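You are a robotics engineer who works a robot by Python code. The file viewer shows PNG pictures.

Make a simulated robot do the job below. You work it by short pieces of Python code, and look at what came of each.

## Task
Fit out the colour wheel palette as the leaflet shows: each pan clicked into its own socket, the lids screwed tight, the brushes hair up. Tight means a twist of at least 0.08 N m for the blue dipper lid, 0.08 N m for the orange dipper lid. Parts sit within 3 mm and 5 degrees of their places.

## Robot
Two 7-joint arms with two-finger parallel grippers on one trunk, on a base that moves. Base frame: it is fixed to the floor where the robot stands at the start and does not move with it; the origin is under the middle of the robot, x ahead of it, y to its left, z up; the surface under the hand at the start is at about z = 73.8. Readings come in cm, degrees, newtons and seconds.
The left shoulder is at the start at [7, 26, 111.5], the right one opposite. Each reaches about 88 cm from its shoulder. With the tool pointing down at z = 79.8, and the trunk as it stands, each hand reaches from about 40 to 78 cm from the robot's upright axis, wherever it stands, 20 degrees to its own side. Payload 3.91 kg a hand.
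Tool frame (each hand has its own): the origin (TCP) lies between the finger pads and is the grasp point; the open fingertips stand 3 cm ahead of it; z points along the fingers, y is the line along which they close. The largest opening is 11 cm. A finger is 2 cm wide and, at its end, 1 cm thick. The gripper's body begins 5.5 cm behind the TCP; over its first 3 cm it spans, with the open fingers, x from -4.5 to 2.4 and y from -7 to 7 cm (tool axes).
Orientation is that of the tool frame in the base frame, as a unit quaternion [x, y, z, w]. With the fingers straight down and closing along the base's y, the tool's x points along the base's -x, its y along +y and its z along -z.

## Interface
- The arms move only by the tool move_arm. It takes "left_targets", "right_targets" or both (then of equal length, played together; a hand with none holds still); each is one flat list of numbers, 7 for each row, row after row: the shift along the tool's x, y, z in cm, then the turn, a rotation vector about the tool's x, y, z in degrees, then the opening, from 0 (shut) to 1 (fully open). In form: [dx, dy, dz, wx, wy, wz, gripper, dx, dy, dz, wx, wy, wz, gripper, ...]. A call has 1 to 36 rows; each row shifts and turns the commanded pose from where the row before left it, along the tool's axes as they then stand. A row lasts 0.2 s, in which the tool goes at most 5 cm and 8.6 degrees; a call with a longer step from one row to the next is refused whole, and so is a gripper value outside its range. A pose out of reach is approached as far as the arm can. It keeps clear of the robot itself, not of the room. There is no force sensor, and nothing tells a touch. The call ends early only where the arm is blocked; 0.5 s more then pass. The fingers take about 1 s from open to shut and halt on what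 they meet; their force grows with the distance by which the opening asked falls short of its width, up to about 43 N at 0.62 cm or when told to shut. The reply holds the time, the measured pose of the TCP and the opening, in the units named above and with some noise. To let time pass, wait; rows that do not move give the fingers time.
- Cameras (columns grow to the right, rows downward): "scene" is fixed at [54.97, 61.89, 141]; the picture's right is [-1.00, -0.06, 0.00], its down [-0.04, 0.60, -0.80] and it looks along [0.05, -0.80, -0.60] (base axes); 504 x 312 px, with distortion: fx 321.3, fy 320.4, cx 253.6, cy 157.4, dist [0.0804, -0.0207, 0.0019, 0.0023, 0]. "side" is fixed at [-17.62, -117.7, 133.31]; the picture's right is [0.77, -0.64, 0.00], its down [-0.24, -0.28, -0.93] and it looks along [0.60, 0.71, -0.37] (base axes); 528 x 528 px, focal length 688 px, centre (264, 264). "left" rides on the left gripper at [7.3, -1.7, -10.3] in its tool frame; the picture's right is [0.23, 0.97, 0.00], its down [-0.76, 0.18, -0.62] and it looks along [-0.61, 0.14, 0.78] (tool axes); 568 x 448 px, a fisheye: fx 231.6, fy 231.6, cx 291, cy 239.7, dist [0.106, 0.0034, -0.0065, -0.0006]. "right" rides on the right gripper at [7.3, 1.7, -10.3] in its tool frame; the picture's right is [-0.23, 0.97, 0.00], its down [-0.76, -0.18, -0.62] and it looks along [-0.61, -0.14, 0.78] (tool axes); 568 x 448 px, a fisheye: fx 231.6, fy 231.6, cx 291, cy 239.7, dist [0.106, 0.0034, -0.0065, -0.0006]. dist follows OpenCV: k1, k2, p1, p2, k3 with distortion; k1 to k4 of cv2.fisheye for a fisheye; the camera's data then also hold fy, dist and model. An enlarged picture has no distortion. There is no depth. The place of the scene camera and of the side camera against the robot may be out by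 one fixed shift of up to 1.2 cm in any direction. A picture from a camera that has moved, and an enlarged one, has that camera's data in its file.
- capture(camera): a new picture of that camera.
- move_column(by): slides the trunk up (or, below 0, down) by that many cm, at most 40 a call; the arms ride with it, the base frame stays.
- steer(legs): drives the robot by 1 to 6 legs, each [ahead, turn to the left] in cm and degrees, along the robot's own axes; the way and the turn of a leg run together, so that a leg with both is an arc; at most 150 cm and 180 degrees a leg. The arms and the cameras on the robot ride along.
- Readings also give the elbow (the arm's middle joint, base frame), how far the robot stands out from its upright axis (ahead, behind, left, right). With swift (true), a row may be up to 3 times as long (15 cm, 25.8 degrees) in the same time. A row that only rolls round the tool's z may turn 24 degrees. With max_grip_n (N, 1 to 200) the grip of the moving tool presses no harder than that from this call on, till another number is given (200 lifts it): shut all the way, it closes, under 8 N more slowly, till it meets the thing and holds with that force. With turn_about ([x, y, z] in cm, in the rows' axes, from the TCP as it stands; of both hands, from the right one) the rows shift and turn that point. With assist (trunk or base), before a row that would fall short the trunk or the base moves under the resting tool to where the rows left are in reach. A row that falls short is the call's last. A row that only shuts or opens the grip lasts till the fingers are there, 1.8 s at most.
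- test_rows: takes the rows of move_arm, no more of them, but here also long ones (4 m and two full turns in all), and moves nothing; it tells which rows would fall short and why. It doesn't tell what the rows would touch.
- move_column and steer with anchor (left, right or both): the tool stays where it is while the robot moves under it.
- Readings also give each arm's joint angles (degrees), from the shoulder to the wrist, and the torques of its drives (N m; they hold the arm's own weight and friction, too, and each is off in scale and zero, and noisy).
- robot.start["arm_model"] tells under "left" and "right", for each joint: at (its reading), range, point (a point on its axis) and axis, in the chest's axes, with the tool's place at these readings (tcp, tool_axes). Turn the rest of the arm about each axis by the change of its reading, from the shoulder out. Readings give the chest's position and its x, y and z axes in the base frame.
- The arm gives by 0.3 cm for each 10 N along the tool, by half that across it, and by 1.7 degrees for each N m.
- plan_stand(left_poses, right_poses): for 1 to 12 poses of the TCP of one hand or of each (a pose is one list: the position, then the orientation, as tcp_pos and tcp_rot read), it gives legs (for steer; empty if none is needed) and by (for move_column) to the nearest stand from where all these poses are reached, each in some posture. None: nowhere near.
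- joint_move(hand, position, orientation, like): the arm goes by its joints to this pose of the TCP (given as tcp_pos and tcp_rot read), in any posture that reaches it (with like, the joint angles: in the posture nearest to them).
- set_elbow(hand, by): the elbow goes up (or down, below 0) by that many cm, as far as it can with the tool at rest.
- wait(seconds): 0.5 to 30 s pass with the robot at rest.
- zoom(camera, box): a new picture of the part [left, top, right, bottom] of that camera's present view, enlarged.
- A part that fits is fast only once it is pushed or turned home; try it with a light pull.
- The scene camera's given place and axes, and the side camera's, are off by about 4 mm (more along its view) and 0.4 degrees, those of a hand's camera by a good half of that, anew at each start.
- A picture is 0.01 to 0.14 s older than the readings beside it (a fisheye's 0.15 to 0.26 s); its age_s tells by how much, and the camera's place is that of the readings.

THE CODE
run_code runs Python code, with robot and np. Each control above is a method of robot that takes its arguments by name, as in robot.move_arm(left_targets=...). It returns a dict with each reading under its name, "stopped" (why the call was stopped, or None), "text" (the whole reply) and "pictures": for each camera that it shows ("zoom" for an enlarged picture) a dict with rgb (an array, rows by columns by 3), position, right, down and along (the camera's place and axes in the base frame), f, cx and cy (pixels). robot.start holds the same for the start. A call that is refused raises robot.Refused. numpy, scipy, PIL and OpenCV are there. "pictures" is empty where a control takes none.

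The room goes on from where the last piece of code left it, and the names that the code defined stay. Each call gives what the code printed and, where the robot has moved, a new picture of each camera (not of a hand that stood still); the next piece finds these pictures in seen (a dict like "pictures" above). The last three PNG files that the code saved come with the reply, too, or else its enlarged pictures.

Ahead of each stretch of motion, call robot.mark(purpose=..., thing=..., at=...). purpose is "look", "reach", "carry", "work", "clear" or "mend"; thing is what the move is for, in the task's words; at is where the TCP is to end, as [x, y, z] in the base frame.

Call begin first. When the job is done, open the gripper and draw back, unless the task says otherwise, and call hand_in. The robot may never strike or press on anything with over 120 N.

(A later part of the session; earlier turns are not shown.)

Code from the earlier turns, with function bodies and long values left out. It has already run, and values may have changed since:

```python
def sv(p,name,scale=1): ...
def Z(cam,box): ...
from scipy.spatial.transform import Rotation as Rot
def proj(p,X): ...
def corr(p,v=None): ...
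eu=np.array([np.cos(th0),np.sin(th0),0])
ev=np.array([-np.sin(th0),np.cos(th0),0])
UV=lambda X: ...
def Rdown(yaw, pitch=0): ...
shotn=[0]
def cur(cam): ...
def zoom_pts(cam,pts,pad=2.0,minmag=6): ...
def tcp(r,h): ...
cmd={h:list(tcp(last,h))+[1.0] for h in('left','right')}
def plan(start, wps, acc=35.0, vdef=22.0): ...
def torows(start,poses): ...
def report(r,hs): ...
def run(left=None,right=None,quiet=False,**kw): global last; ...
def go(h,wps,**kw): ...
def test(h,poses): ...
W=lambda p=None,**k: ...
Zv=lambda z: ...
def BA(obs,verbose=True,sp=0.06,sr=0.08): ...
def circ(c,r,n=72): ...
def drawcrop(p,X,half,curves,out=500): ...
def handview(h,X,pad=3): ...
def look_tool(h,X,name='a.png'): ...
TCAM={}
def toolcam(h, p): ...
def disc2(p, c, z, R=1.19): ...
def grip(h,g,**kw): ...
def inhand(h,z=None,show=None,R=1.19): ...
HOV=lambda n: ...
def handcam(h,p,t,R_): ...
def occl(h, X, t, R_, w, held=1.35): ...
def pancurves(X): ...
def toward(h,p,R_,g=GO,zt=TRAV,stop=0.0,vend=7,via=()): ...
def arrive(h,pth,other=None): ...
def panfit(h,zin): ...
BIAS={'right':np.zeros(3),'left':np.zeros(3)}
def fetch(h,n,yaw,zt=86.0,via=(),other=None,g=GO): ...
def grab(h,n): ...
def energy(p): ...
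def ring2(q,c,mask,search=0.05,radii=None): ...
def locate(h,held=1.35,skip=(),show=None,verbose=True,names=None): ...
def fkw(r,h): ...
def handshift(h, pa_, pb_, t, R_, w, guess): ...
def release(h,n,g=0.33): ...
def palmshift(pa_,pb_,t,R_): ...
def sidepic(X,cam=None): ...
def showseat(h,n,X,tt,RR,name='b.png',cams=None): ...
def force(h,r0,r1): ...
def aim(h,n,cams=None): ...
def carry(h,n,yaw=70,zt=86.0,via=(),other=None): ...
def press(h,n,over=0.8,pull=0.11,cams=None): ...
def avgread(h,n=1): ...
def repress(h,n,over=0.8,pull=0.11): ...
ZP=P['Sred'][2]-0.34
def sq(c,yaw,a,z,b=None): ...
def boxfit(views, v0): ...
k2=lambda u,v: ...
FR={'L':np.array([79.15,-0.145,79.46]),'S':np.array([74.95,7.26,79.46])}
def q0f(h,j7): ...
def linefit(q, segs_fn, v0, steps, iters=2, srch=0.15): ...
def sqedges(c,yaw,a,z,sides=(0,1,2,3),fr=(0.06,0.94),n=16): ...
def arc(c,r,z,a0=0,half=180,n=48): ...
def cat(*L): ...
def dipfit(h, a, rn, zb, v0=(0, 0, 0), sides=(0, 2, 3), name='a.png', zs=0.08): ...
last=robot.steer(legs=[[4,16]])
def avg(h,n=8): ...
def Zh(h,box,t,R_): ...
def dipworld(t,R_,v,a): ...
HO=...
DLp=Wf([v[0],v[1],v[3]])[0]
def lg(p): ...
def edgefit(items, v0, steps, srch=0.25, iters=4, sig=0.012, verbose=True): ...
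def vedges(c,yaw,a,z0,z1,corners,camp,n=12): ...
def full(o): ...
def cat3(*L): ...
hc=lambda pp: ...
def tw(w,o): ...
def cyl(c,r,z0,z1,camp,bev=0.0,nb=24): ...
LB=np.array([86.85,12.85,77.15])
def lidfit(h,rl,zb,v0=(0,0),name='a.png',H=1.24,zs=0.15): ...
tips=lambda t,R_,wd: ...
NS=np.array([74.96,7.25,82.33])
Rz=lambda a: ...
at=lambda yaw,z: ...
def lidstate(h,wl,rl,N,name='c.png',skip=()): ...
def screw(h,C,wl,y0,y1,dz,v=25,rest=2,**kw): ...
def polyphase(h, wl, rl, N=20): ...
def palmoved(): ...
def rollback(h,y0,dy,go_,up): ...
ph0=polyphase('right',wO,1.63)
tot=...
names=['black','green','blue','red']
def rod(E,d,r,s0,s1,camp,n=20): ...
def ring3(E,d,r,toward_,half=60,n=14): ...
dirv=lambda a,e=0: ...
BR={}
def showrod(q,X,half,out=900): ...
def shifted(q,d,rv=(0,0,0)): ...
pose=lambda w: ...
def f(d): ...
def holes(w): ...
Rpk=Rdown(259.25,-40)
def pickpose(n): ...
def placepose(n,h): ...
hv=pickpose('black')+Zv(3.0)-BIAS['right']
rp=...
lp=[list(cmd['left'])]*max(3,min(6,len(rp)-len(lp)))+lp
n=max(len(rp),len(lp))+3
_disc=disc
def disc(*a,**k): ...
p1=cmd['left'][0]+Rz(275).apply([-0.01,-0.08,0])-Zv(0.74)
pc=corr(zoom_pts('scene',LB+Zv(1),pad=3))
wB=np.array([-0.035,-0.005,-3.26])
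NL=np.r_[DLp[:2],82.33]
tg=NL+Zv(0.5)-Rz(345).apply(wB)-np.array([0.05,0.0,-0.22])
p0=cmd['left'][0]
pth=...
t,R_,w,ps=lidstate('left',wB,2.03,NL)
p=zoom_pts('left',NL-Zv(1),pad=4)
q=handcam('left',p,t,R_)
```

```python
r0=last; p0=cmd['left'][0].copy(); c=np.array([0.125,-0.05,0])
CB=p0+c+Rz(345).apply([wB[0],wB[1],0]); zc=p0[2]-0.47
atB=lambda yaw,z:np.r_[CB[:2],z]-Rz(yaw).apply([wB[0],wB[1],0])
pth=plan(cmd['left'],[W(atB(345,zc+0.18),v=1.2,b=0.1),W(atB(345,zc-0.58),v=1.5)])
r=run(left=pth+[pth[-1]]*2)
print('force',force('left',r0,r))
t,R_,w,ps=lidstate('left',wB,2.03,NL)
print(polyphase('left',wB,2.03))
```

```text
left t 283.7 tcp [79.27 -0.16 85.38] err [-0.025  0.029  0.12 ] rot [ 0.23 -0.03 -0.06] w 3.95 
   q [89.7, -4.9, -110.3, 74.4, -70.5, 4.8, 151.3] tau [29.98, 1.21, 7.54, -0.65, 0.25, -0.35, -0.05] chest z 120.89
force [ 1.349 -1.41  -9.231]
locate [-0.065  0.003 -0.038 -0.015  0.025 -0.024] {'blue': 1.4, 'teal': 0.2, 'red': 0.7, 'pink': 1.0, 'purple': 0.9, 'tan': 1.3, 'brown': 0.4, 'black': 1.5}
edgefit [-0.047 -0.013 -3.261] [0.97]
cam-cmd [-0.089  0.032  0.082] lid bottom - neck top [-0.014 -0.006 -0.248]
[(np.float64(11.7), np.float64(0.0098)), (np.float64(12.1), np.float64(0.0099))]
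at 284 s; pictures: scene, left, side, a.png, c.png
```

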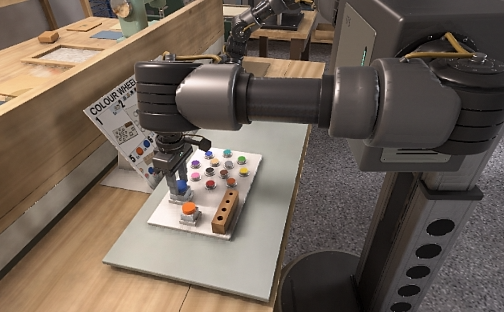

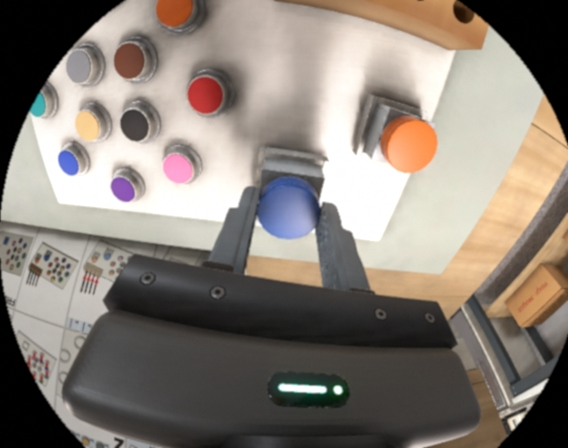

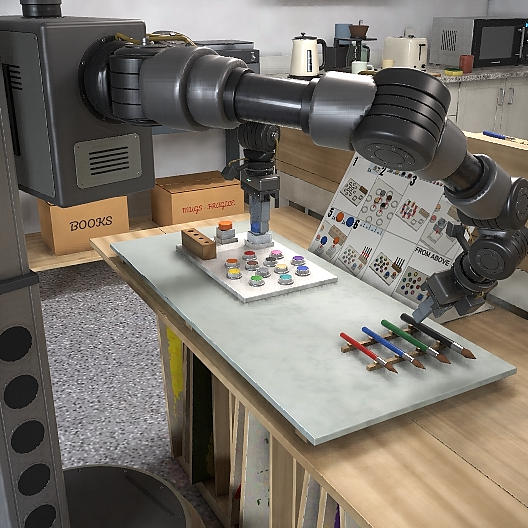

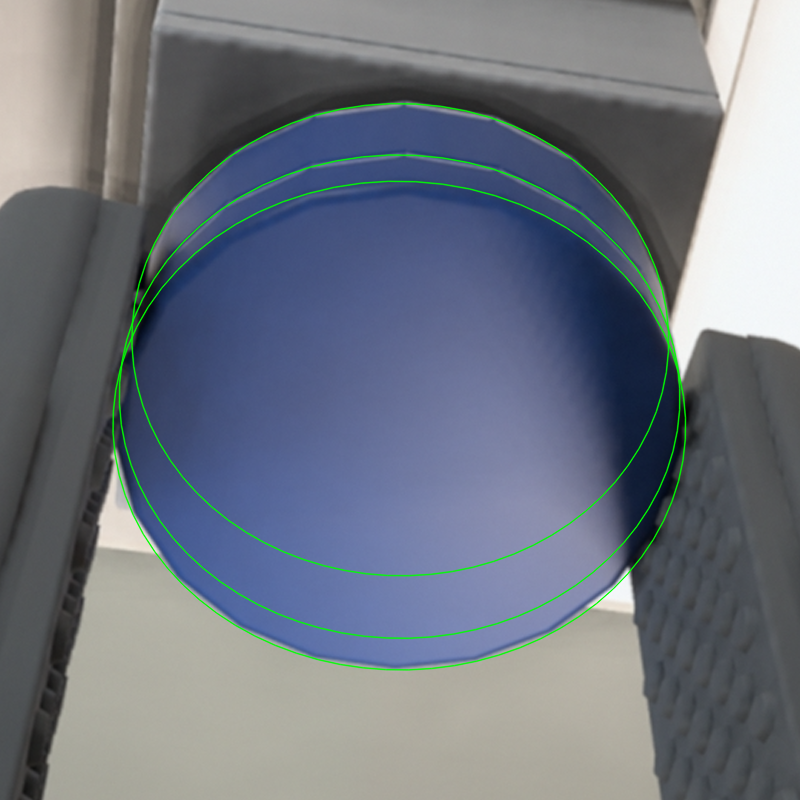

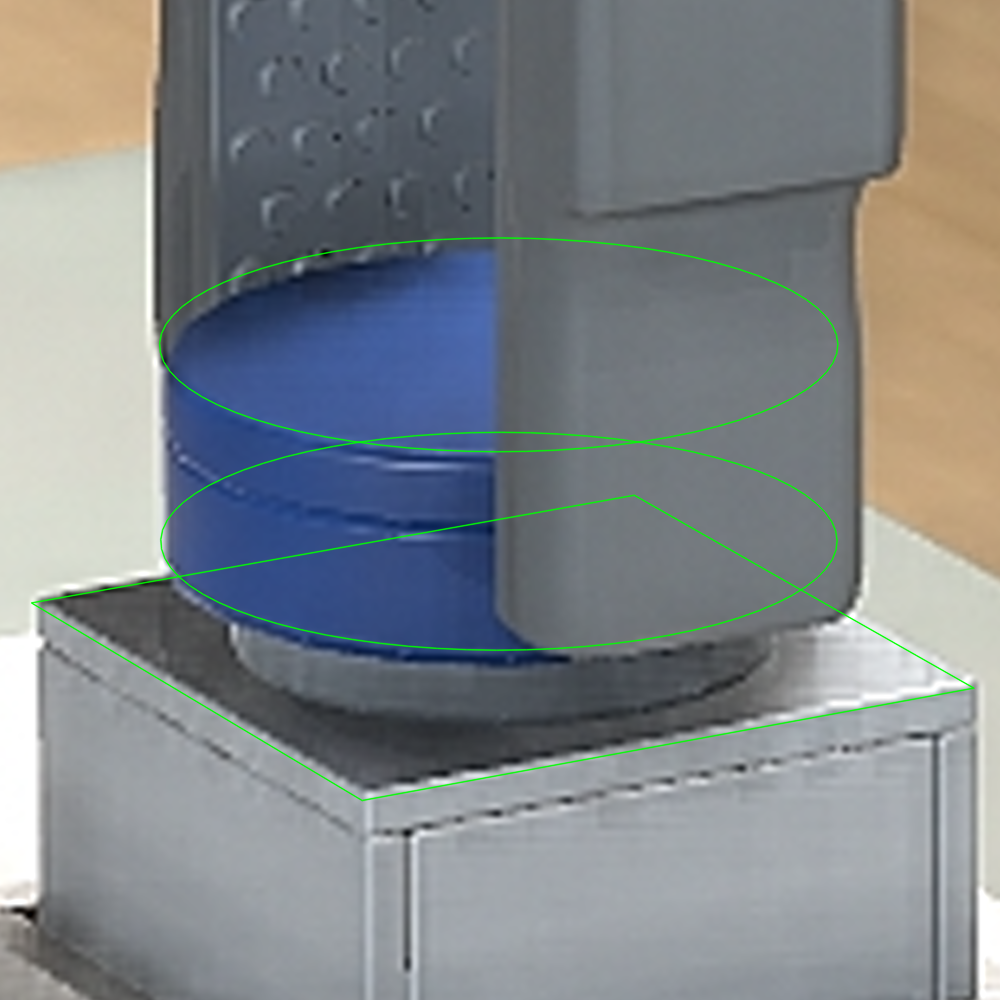

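```python
robot.mark(purpose='work',thing='blue lid',at=[79.17,-0.14,84.8])
CB=CB+np.array([-0.015,0,0])
r=screw('left',CB,wB,345,65,-0.17,v=26.3,rest=2)
print(polyphase('left',wB,2.03),palmoved())
t,R_,w,ps=lidstate('left',wB,2.03,NL)
```

```text
left t 291.6 tcp [79.11 -0.2  85.19] err [-0.145 -0.049  0.1  ] rot [-0.22  0.13 -0.07] w 3.95 
   q [97.5, -8.1, -125.5, 78.7, -54.9, 14.1, -119.7] tau [28.59, 2.24, 5.53, -1.47, -0.13, -0.3, -0.09] chest z 120.7
[(np.float64(11.7), np.float64(0.0098)), (np.float64(12.2), np.float64(0.0099))] [-0.   0.1]
locate [ 0.042  0.047 -0.105  0.028 -0.08   0.089] {'yellow': 0.9, 'orange': 0.8, 'red': 1.5, 'pink': 1.5, 'brown': 1.6}
edgefit [-0.049 -0.012 -3.259] [0.97]
cam-cmd [-0.102 -0.002 -0.005] lid bottom - neck top [-0.045 -0.063 -0.505]
at 292 s; pictures: scene, left, side, a.png, c.png
```

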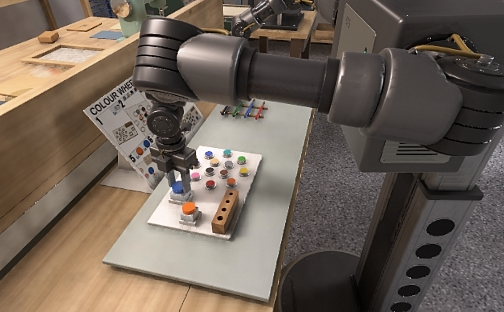

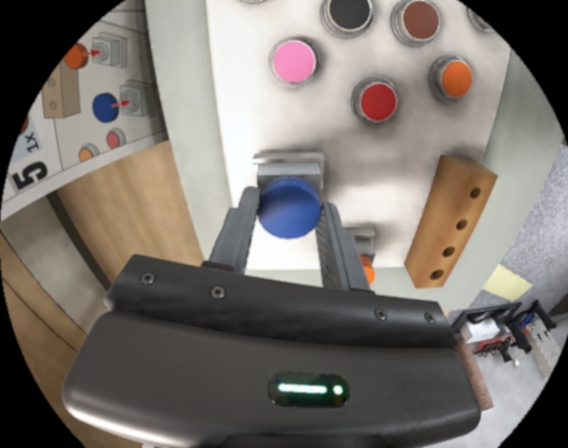

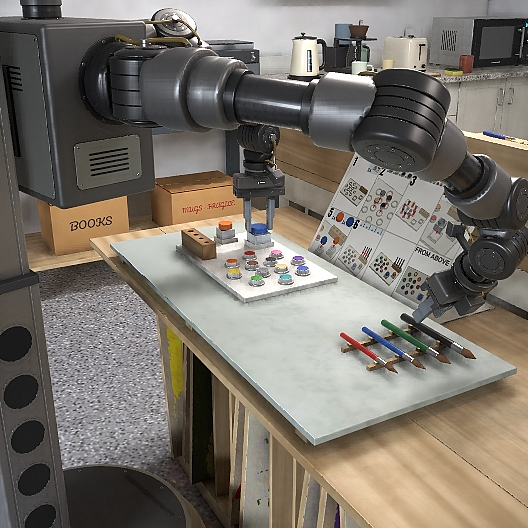

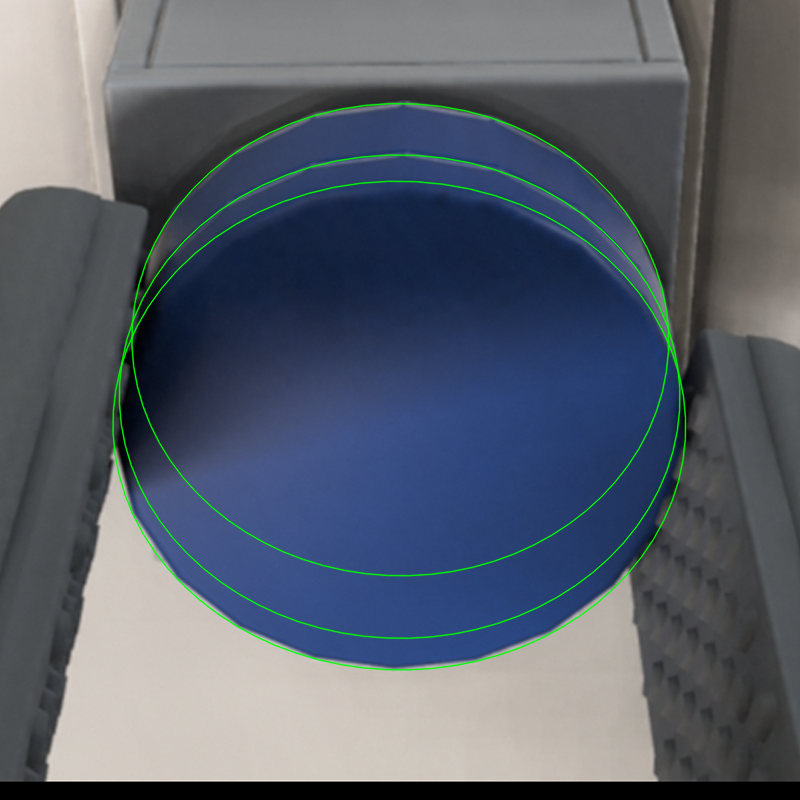

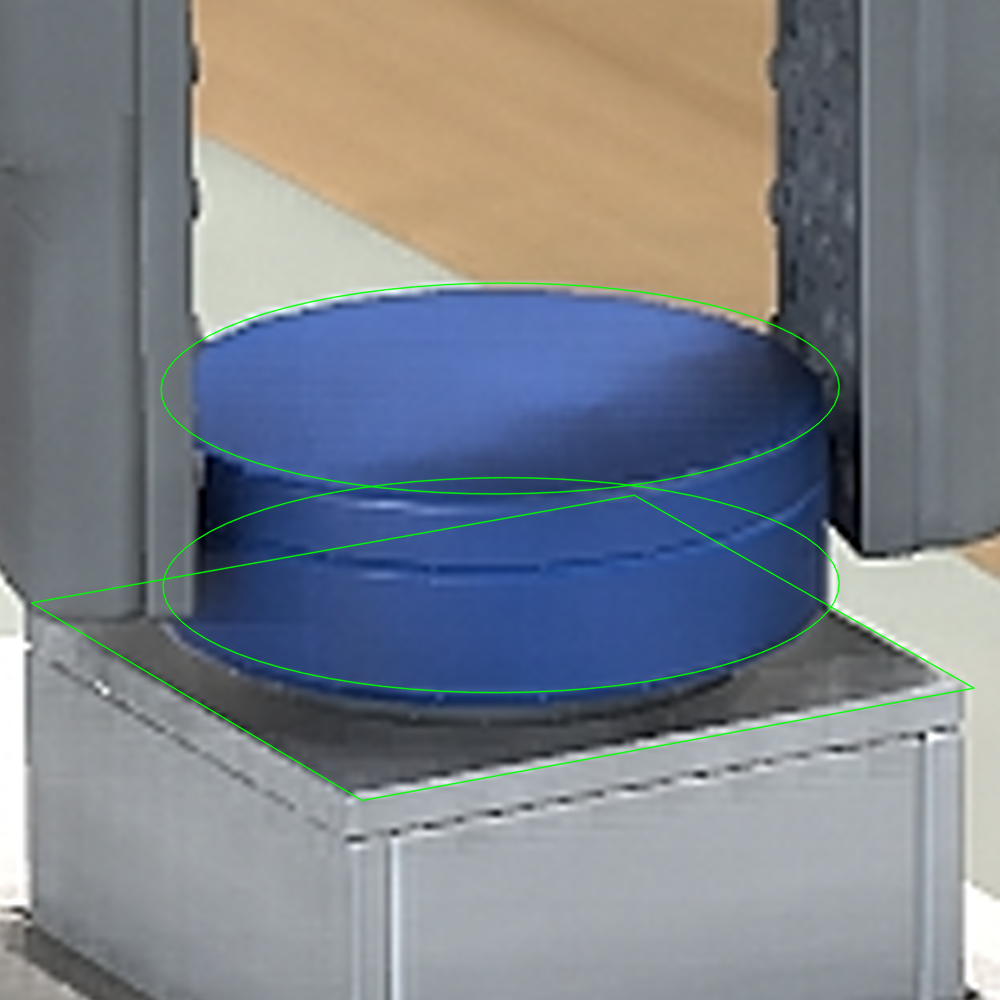

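```python
yb=rollback('left',65,280,0.475,0.2)
w=lidfit('left',2.03,-3.26,zs=0.1); report(last,['left'])
assert abs(w[0])<0.2 and abs(w[1])<0.15 and -3.45<w[2]<-3.15
wB=np.array([w[0],-0.005,w[2]])
CB=cmd['left'][0]+Rz(yb).apply([w[0],w[1]+0.008,0])
run(left=[[atB(yb,cmd['left'][0][2]),Rdown(yb),0.46]],quiet=True) if np.hypot(w[1]+0.008,0)>0.06 else None
grip('left',0.0,quiet=True)
ph0=polyphase('left',wB,2.03); print(ph0)
tot=280
for k,st in enumerate([215,25,25,25,20]):
    r=screw('left',CB,wB,yb,yb-st,-0.3*st/360-(0.1 if k==0 else 0),v=26,rest=1,quiet=True); yb-=st; tot+=st
    ph=polyphase('left',wB,2.03); pm=palmoved(); t,R_=tcp(r,'left')
    print(tot,'tau7',r['left_joint torques'][6],'q7',r['left_joint angles'][6],'dz',round(t[2]-cmd['left'][0][2],2),'rot',np.degrees(Rot.from_matrix(R_@cmd['left'][1].T).as_rotvec())[2].round(2),[float(x[0]) for x in ph],pm)
    if abs(r['left_joint torques'][6]+0.08)>0.17 or np.abs(pm).max()>2 or min(abs(ph[i][0]-ph0[i][0]) for i in(0,1))>1.2: break
t,R_,w,ps=lidstate('left',wB,2.03,NL)
```

```text
edgefit [-0.038 -0.152 -3.176] [1.0]
left t 295.6 tcp [79.16  0.01 84.92] err [-0.095  0.161 -0.37 ] rot [ 0.07 -0.36  0.18] w 5.24 
   q [89.0, -4.5, -109.9, 74.7, -70.6, 3.8, 151.6] tau [34.53, 1.35, 8.99, -0.28, -0.04, -0.02, -0.1] chest z 120.88
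Traceback (most recent call last):
  File "code136", line 3, in <module>
    assert abs(w[0])<0.2 and abs(w[1])<0.15 and -3.45<w[2]<-3.15
           ^^^^^^^^^^^^^^^^^^^^^^^^^^^^^^^^^^^^^^^^^^^^^^^^^^^^^
AssertionError
at 296 s; pictures: scene, left, side, a.png
```

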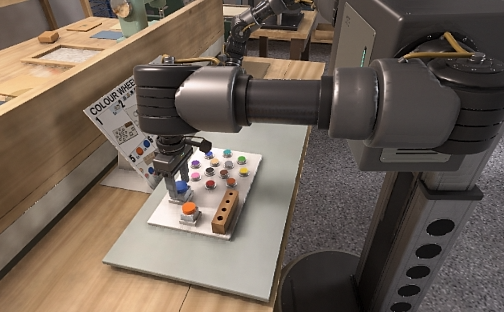

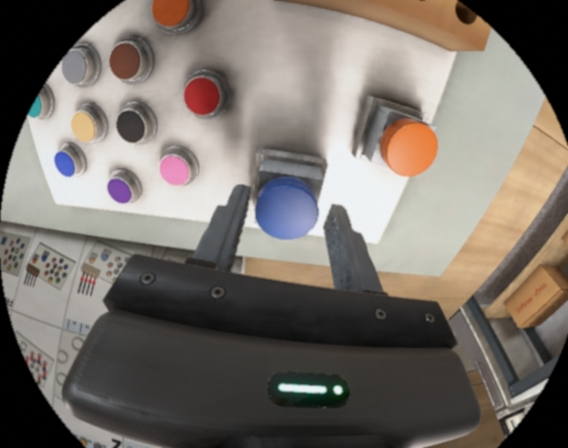

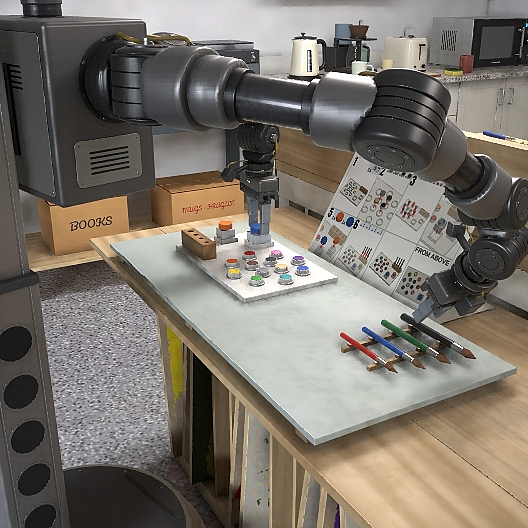

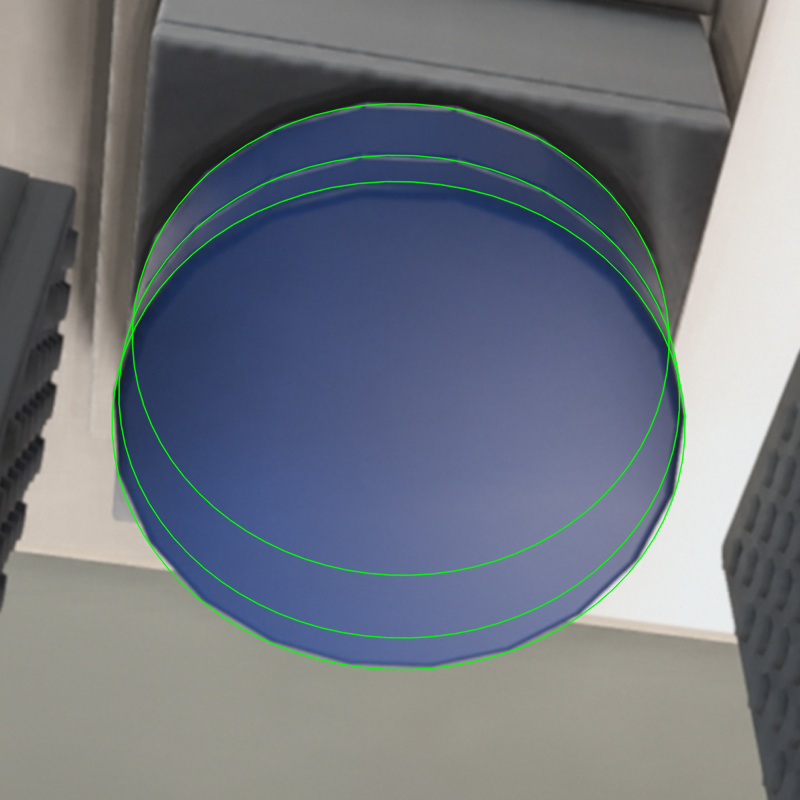

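```python
p1=cmd['left'][0]+Rz(yb).apply([0,-0.1,0])+Zv(0.07)
run(left=[[p1,Rdown(yb),0.43],[p1,Rdown(yb),0.0]],quiet=True)
w=lidfit('left',2.03,-3.24,zs=0.1); report(last,['left'])
wB=np.array([w[0],-0.005,w[2]])
CB=cmd['left'][0]+Rz(yb).apply([wB[0],wB[1],0]); print(CB)
ph0=polyphase('left',wB,2.03); print(ph0)
tot=280
for k,st in enumerate([215,25,25,25,20]):
    r=screw('left',CB,wB,yb,yb-st,-0.3*st/360-(0.08 if k==0 else 0),v=26,rest=1,quiet=True); yb-=st; tot+=st
    ph=polyphase('left',wB,2.03); pm=palmoved(); t,R_=tcp(r,'left')
    print(tot,'tau7',r['left_joint torques'][6],'q7',r['left_joint angles'][6],'dz',round(t[2]-cmd['left'][0][2],2),'rot',np.degrees(Rot.from_matrix(R_@cmd['left'][1].T).as_rotvec())[2].round(2),[float(x[0]) for x in ph],pm)
    if abs(r['left_joint torques'][6]+0.08)>0.17 or np.abs(pm).max()>2 or min(abs(ph[i][0]-ph0[i][0]) for i in(0,1))>1.2: break
t,R_,w,ps=lidstate('left',wB,2.03,NL)
```

```text
edgefit [-0.102 -0.011 -3.262] [0.98]
left t 296.6 tcp [79.35 -0.16 85.06] err [ 0.121  0.087 -0.3  ] rot [-0.37 -0.18 -0.06] w 3.97 
   q [89.1, -4.5, -109.6, 74.7, -70.5, 3.9, 151.2] tau [33.24, 0.38, 8.7, -0.98, 0.02, 0.08, -0.13] chest z 120.88
[79.129 -0.226 85.36 ]
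[(np.float64(1.5), np.float64(0.0102)), (np.float64(1.9), np.float64(0.0104))]
495 tau7 -0.13 q7 -55.7 dz -0.11 rot -0.57 [1.7, 1.2] [0. 0.]
520 tau7 -0.21 q7 -79.7 dz -0.1 rot -0.46 [0.2, 0.6] [0.  0.1]
locate [-0.088 -0.078 -0.132  0.117 -0.298  0.127] {'green': 0.7, 'yellow': 1.9, 'orange': 0.3, 'red': 1.5, 'pink': 0.4, 'purple': 0.6, 'tan': 0.4, 'brown': 1.1, 'black': 1.2}
edgefit [-0.091 -0.007 -3.281] [1.0]
cam-cmd [-0.076 -0.01  -0.232] lid bottom - neck top [-0.109 -0.108 -0.744]
at 304 s; pictures: scene, left, side, a.png, c.png
```

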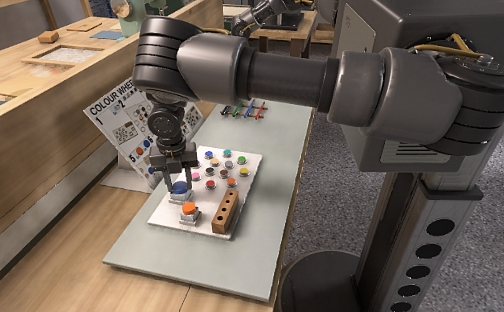

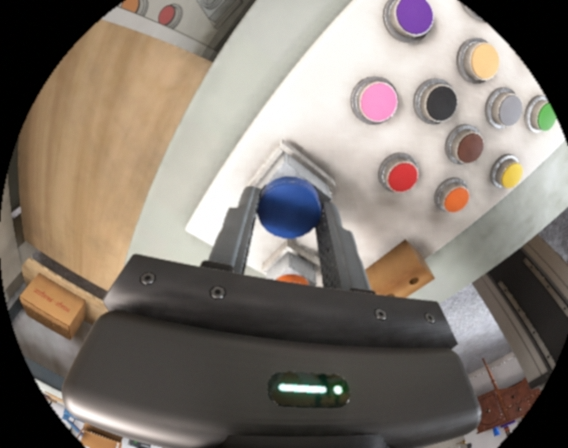

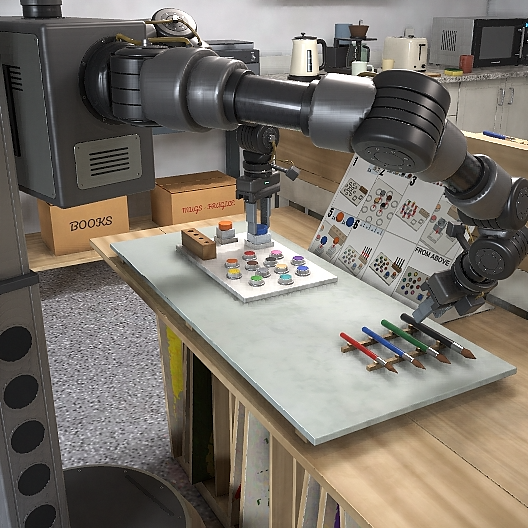

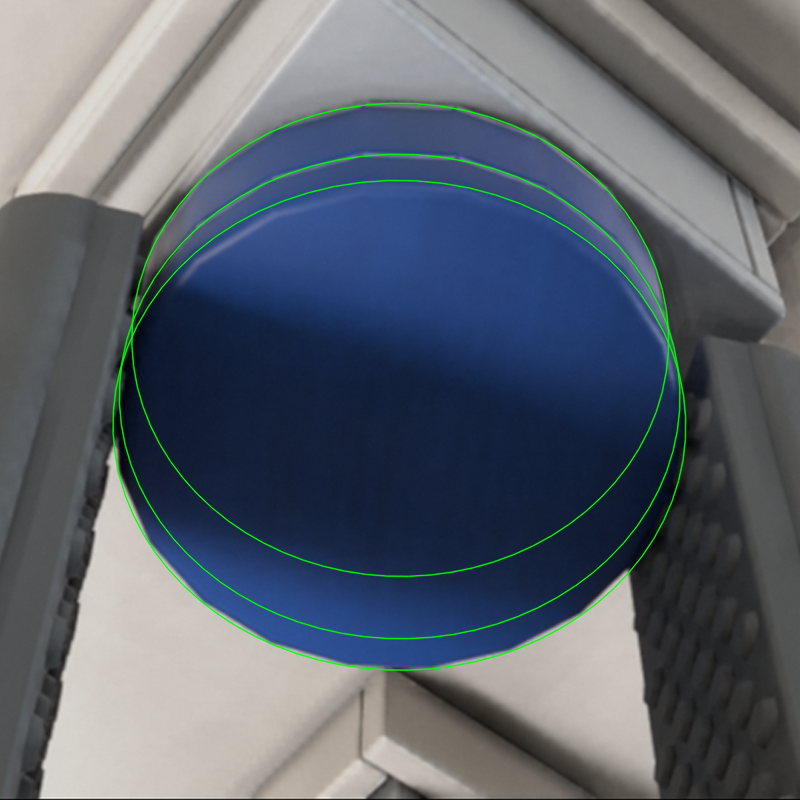

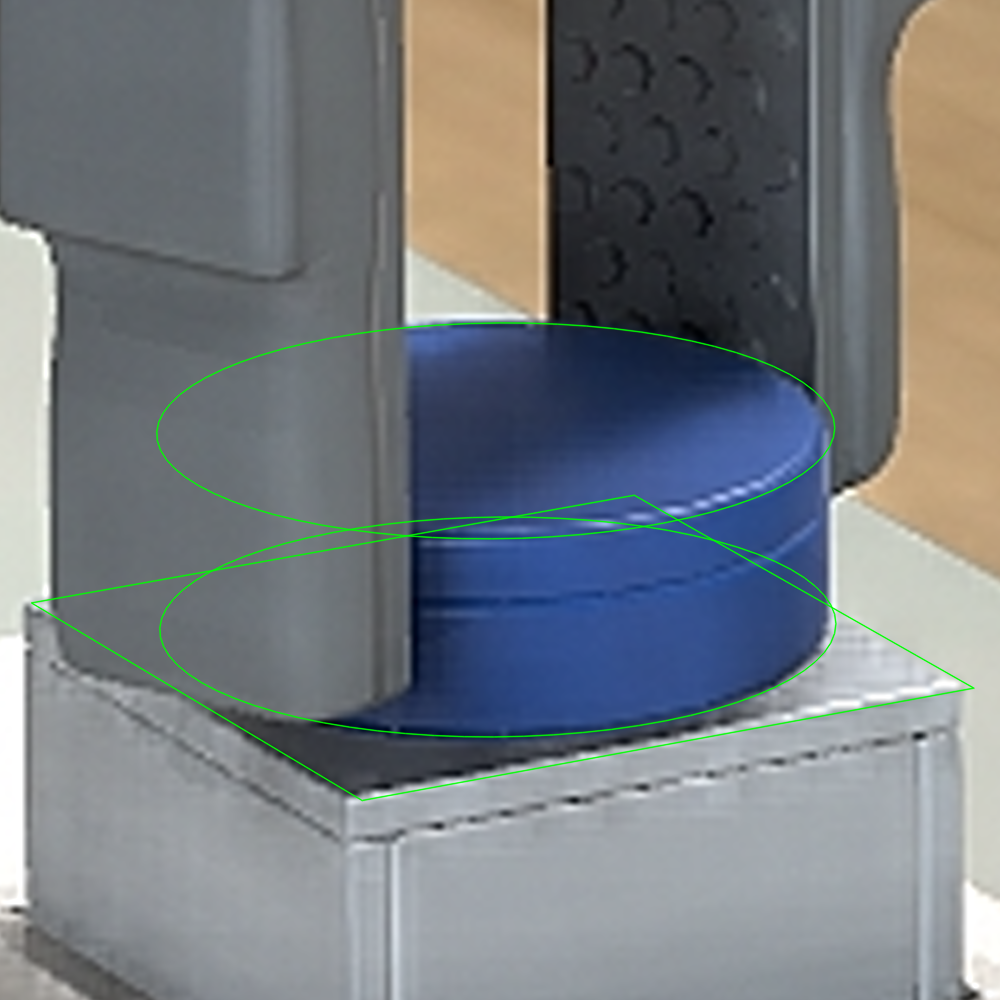

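```python
for k,st in enumerate([30,20,20]):
    r=screw('left',CB,wB,yb,yb-st,-0.02,v=20,rest=2,quiet=True); yb-=st; tot+=st
    ph=polyphase('left',wB,2.03); pm=palmoved(); t,R_=tcp(r,'left')
    print(tot,'tau7',r['left_joint torques'][6],'q7',r['left_joint angles'][6],'dz',round(t[2]-cmd['left'][0][2],2),'rot',np.degrees(Rot.from_matrix(R_@cmd['left'][1].T).as_rotvec())[2].round(2),[float(x[0]) for x in ph],pm)
    if abs(r['left_joint torques'][6]+0.1)>0.24 or np.abs(pm).max()>2: break
t,R_,w,ps=lidstate('left',wB,2.03,NL)
```

```text
550 tau7 -0.52 q7 -109.4 dz -0.22 rot 0.62 [9.1, 8.8] [-0.   0.1]
locate [ 0.122  0.076  0.021  0.011 -0.061 -0.027] {'yellow': 1.0, 'orange': 1.0, 'red': 0.9, 'pink': 2.0, 'brown': 1.6, 'black': 0.6}
edgefit [-0.136 -0.005 -3.253] [0.98]
cam-cmd [ 0.001  0.062 -0.199] lid bottom - neck top [-0.025 -0.018 -0.732]
at 307 s; pictures: scene, left, side, a.png, c.png
```

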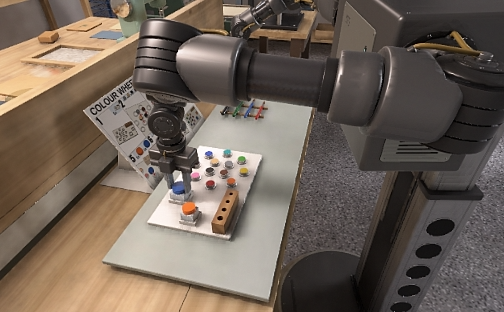

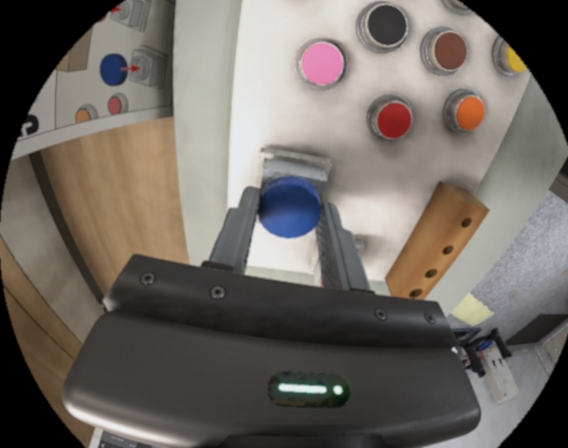

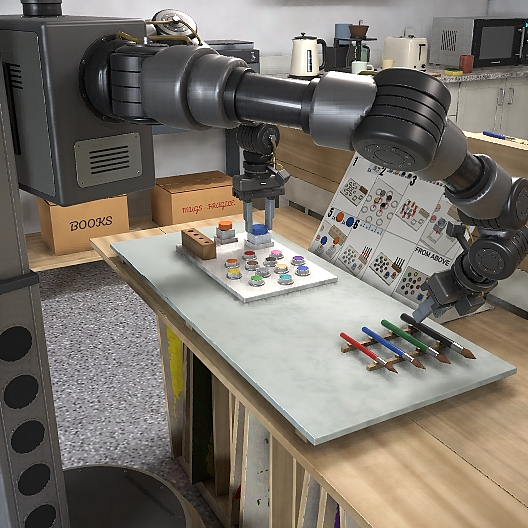

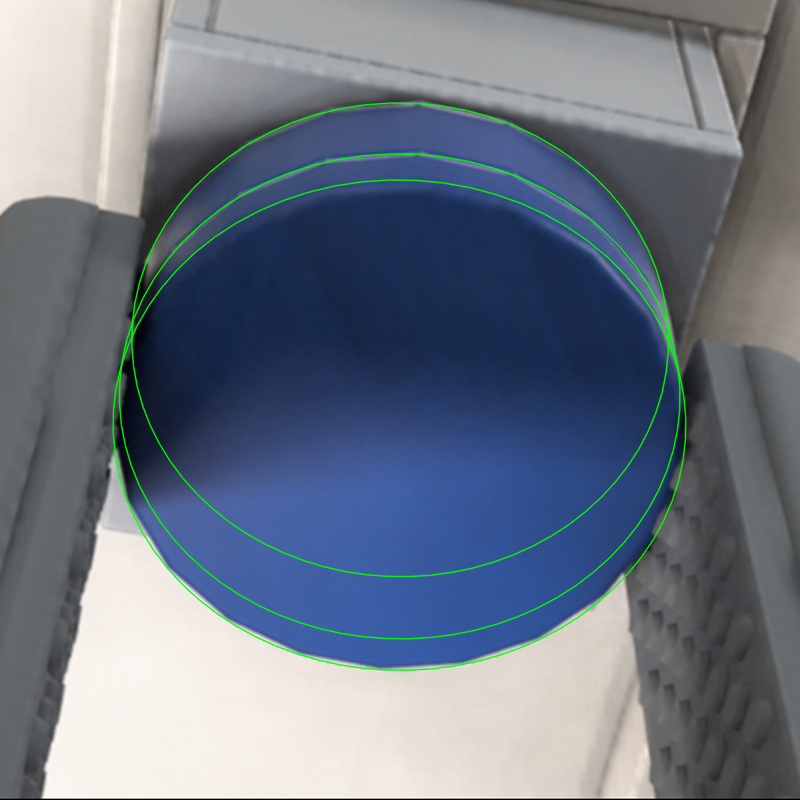

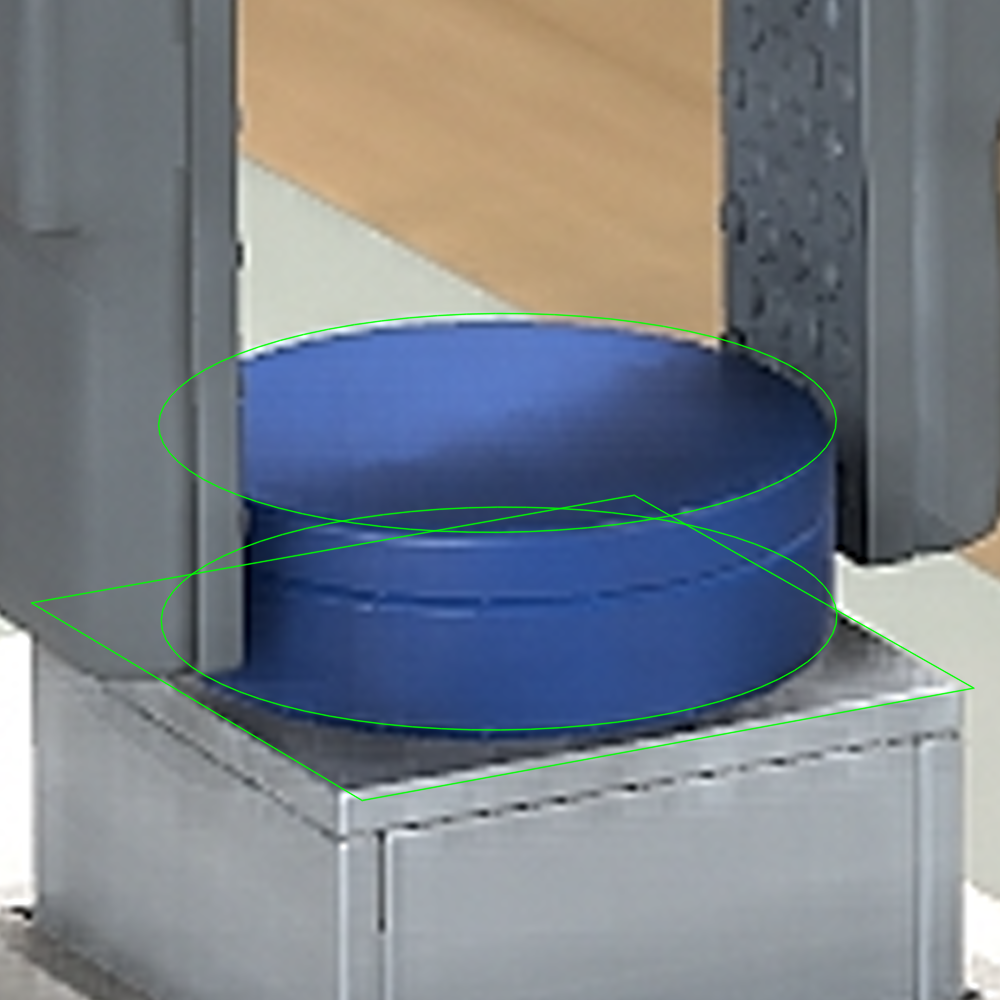

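```python
pl=cur('left')
for u_,v_,z_ in [(84,24,91),(84,22,91),(86,22,91),(86,20,90),(88,22,90)]:
    tp=eu*u_+ev*v_+Zv(z_); q=handcam('left',pl,tp,Rdown(yb))
    X=np.array([HO['red'],HO['black'],HO['red']+Zv(5),HO['black']+Zv(5)])
    print(u_,v_,z_,tp.round(1),proj(q,X).round(0).tolist(),occl('left',X,tp,Rdown(yb),5.2,0))
def brushcam(h,box): 
    p=Z(h,box); p['cam']=h; p['shot']=(h,shotn[0]); return p
def handfit(pic,nms,spans,t0,R0,extra=()):
    pose=lambda w:(t0+w[:3],Rot.from_rotvec(np.radians(w[3:6])).as_matrix()@R0)
    cp=t0+R0@TCAM['right']
    fn=lambda w:cat3(*[cat3(rod(BR[n][:3],dirv(BR[n][3]),BR[n][4]-0.008,*spans[n],cp,12),ring3(BR[n][:3],dirv(BR[n][3]),BR[n][4]-0.03,Zv(1),50,8)) for n in nms])
    w=edgefit([(pic,lambda w:handcam('right',pic,*pose(w)),fn,1)]+list(extra),np.zeros(6),np.array([.2,.2,.15,.15,.15,.15]),srch=0.25,iters=4)
    return pose(w)
t0,R0=tcp(last,'right')
pic=brushcam('right',[130,120,340,300])
t,R_=handfit(pic,names,{'black':(0.4,7),'green':(0.4,2.5),'blue':(0.4,9),'red':(0.4,9)},t0,R0)
print(t,t-cmd['right'][0],np.degrees(Rot.from_matrix(R_@cmd['right'][1].T).as_rotvec()))
q=handcam('right',pic,t,R_); sv(showrod(q,[68,-50,78.4],10,1100),'a.png')
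ps=sidepic(t+R_[:,2]*1.5-Zv(1)); sv(drawcrop(ps,t+R_[:,2]*1.5-Zv(1),6,tips(t,R_,last['right_grip_width']),900),'b.png')
```

```text
84 24 91 [87.   7.8 91. ] [[516.0, 118.0], [477.0, 194.0], [556.0, 134.0], [507.0, 220.0]] [False False False False]
84 22 91 [86.6  5.9 91. ] [[507.0, 136.0], [468.0, 209.0], [546.0, 155.0], [496.0, 236.0]] [False False False False]
86 22 91 [88.6  5.5 91. ] [[519.0, 142.0], [480.0, 212.0], [556.0, 162.0], [507.0, 239.0]] [False False False False]
86 20 90 [88.2  3.5 90. ] [[517.0, 163.0], [476.0, 231.0], [553.0, 187.0], [502.0, 260.0]] [False False False False]
88 22 90 [90.6  5.1 90. ] [[536.0, 152.0], [496.0, 220.0], [574.0, 173.0], [524.0, 248.0]] [False False False False]
edgefit [-0.169  0.181 -0.146  0.094 -0.026 -0.032] [0.94]
[ 72.661 -54.439  83.464] [-0.255  0.307  0.077] [-0.13  -0.051  0.164]
at 307 s; pictures: a.png, b.png
```

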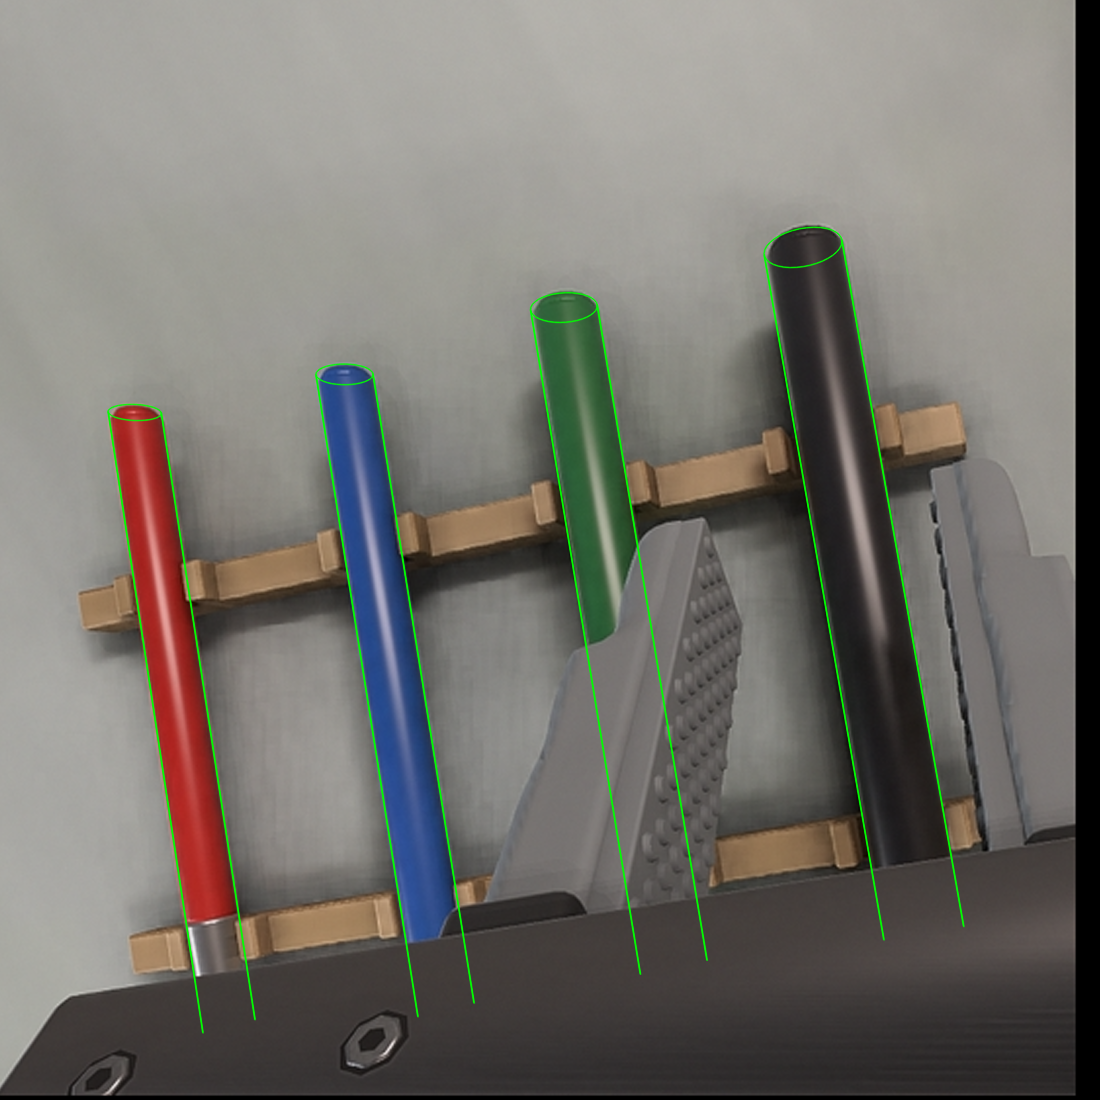

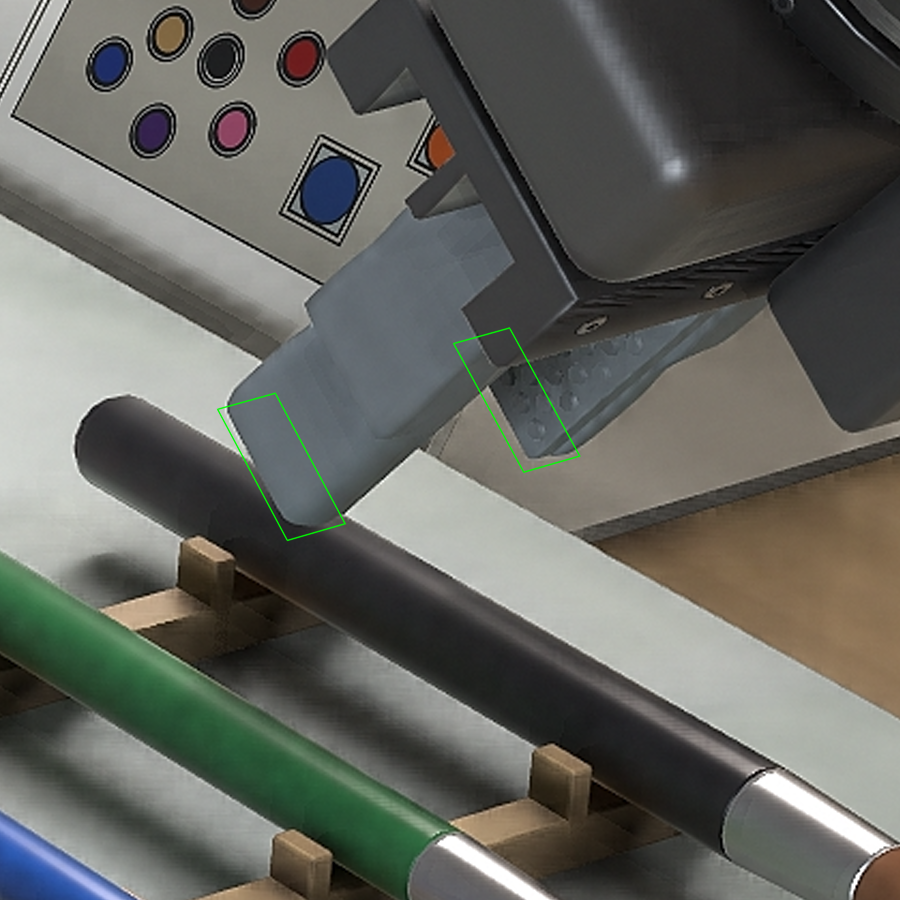

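```python
robot.mark(purpose='clear',thing='blue lid',at=[86.6,5.9,91.0])
grip('left',0.48,quiet=True,max_grip_n=200)
BIAS['right']=np.array([-0.24,0.29,0.08])
p0=cmd['left'][0]
lp=plan(cmd['left'],[W(p0+Zv(4.5),b=2,v=10),W(np.array([86.6,5.9,91.2]),v=16)])
tg=pickpose('black')-BIAS['right']
robot.mark(purpose='reach',thing='black brush',at=[float(x) for x in pickpose('black')])
rp=plan(cmd['right'],[W(tg+Zv(0.6),v=6,g=0.25),W(tg,v=2.2)])
rp=rp+[rp[-1]]+[[tg,Rpk,0.0]]*5
print(len(lp),len(rp))
r=run(left=lp,right=rp,max_grip_n=200)
t0,R0=tcp(last,'right')
pic=brushcam('right',[100,90,340,300])
t,R_=handfit(pic,['green','blue','red'],{'green':(0.4,4),'blue':(0.4,9),'red':(0.4,9)},t0,R0)
print(t,t-cmd['right'][0],np.degrees(Rot.from_matrix(R_@cmd['right'][1].T).as_rotvec()))
q=handcam('right',pic,t,R_); sv(showrod(q,[68,-50,78.4],10,1100),'a.png')
ps=sidepic(t+R_[:,2]*2.5); sv(showrod(ps,t+R_[:,2]*2.5,7,900),'b.png')
```

```text
7 11
left t 309.6 tcp [86.42  5.94 90.88] err [-0.18  0.04 -0.32] rot [ 0.03 -0.41 -0.37] w 5.36 
   q [102.4, -4.3, -128.8, 68.5, -56.2, 24.9, -122.8] tau [36.0, 3.02, 6.86, -2.45, -0.01, -0.14, -0.08] chest z 121.02
right t 309.6 tcp [ 72.85 -54.61  80.46] err [-0.156  0.206  0.053] rot [-0.07 -0.04  0.2 ] w 1.19 
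   q [81.3, 73.6, -124.0, 73.8, -31.2, 45.7, -153.4] tau [12.22, 3.46, 7.59, -1.88, 0.28, 0.58, -0.09] chest z 121.02
edgefit [-0.169  0.087 -0.012  0.067 -0.042 -0.018] [0.94]
[ 72.681 -54.523  80.448] [-0.325  0.293  0.041] [-0.005 -0.081  0.183]
at 310 s; pictures: scene, right, left, side, a.png, b.png
```

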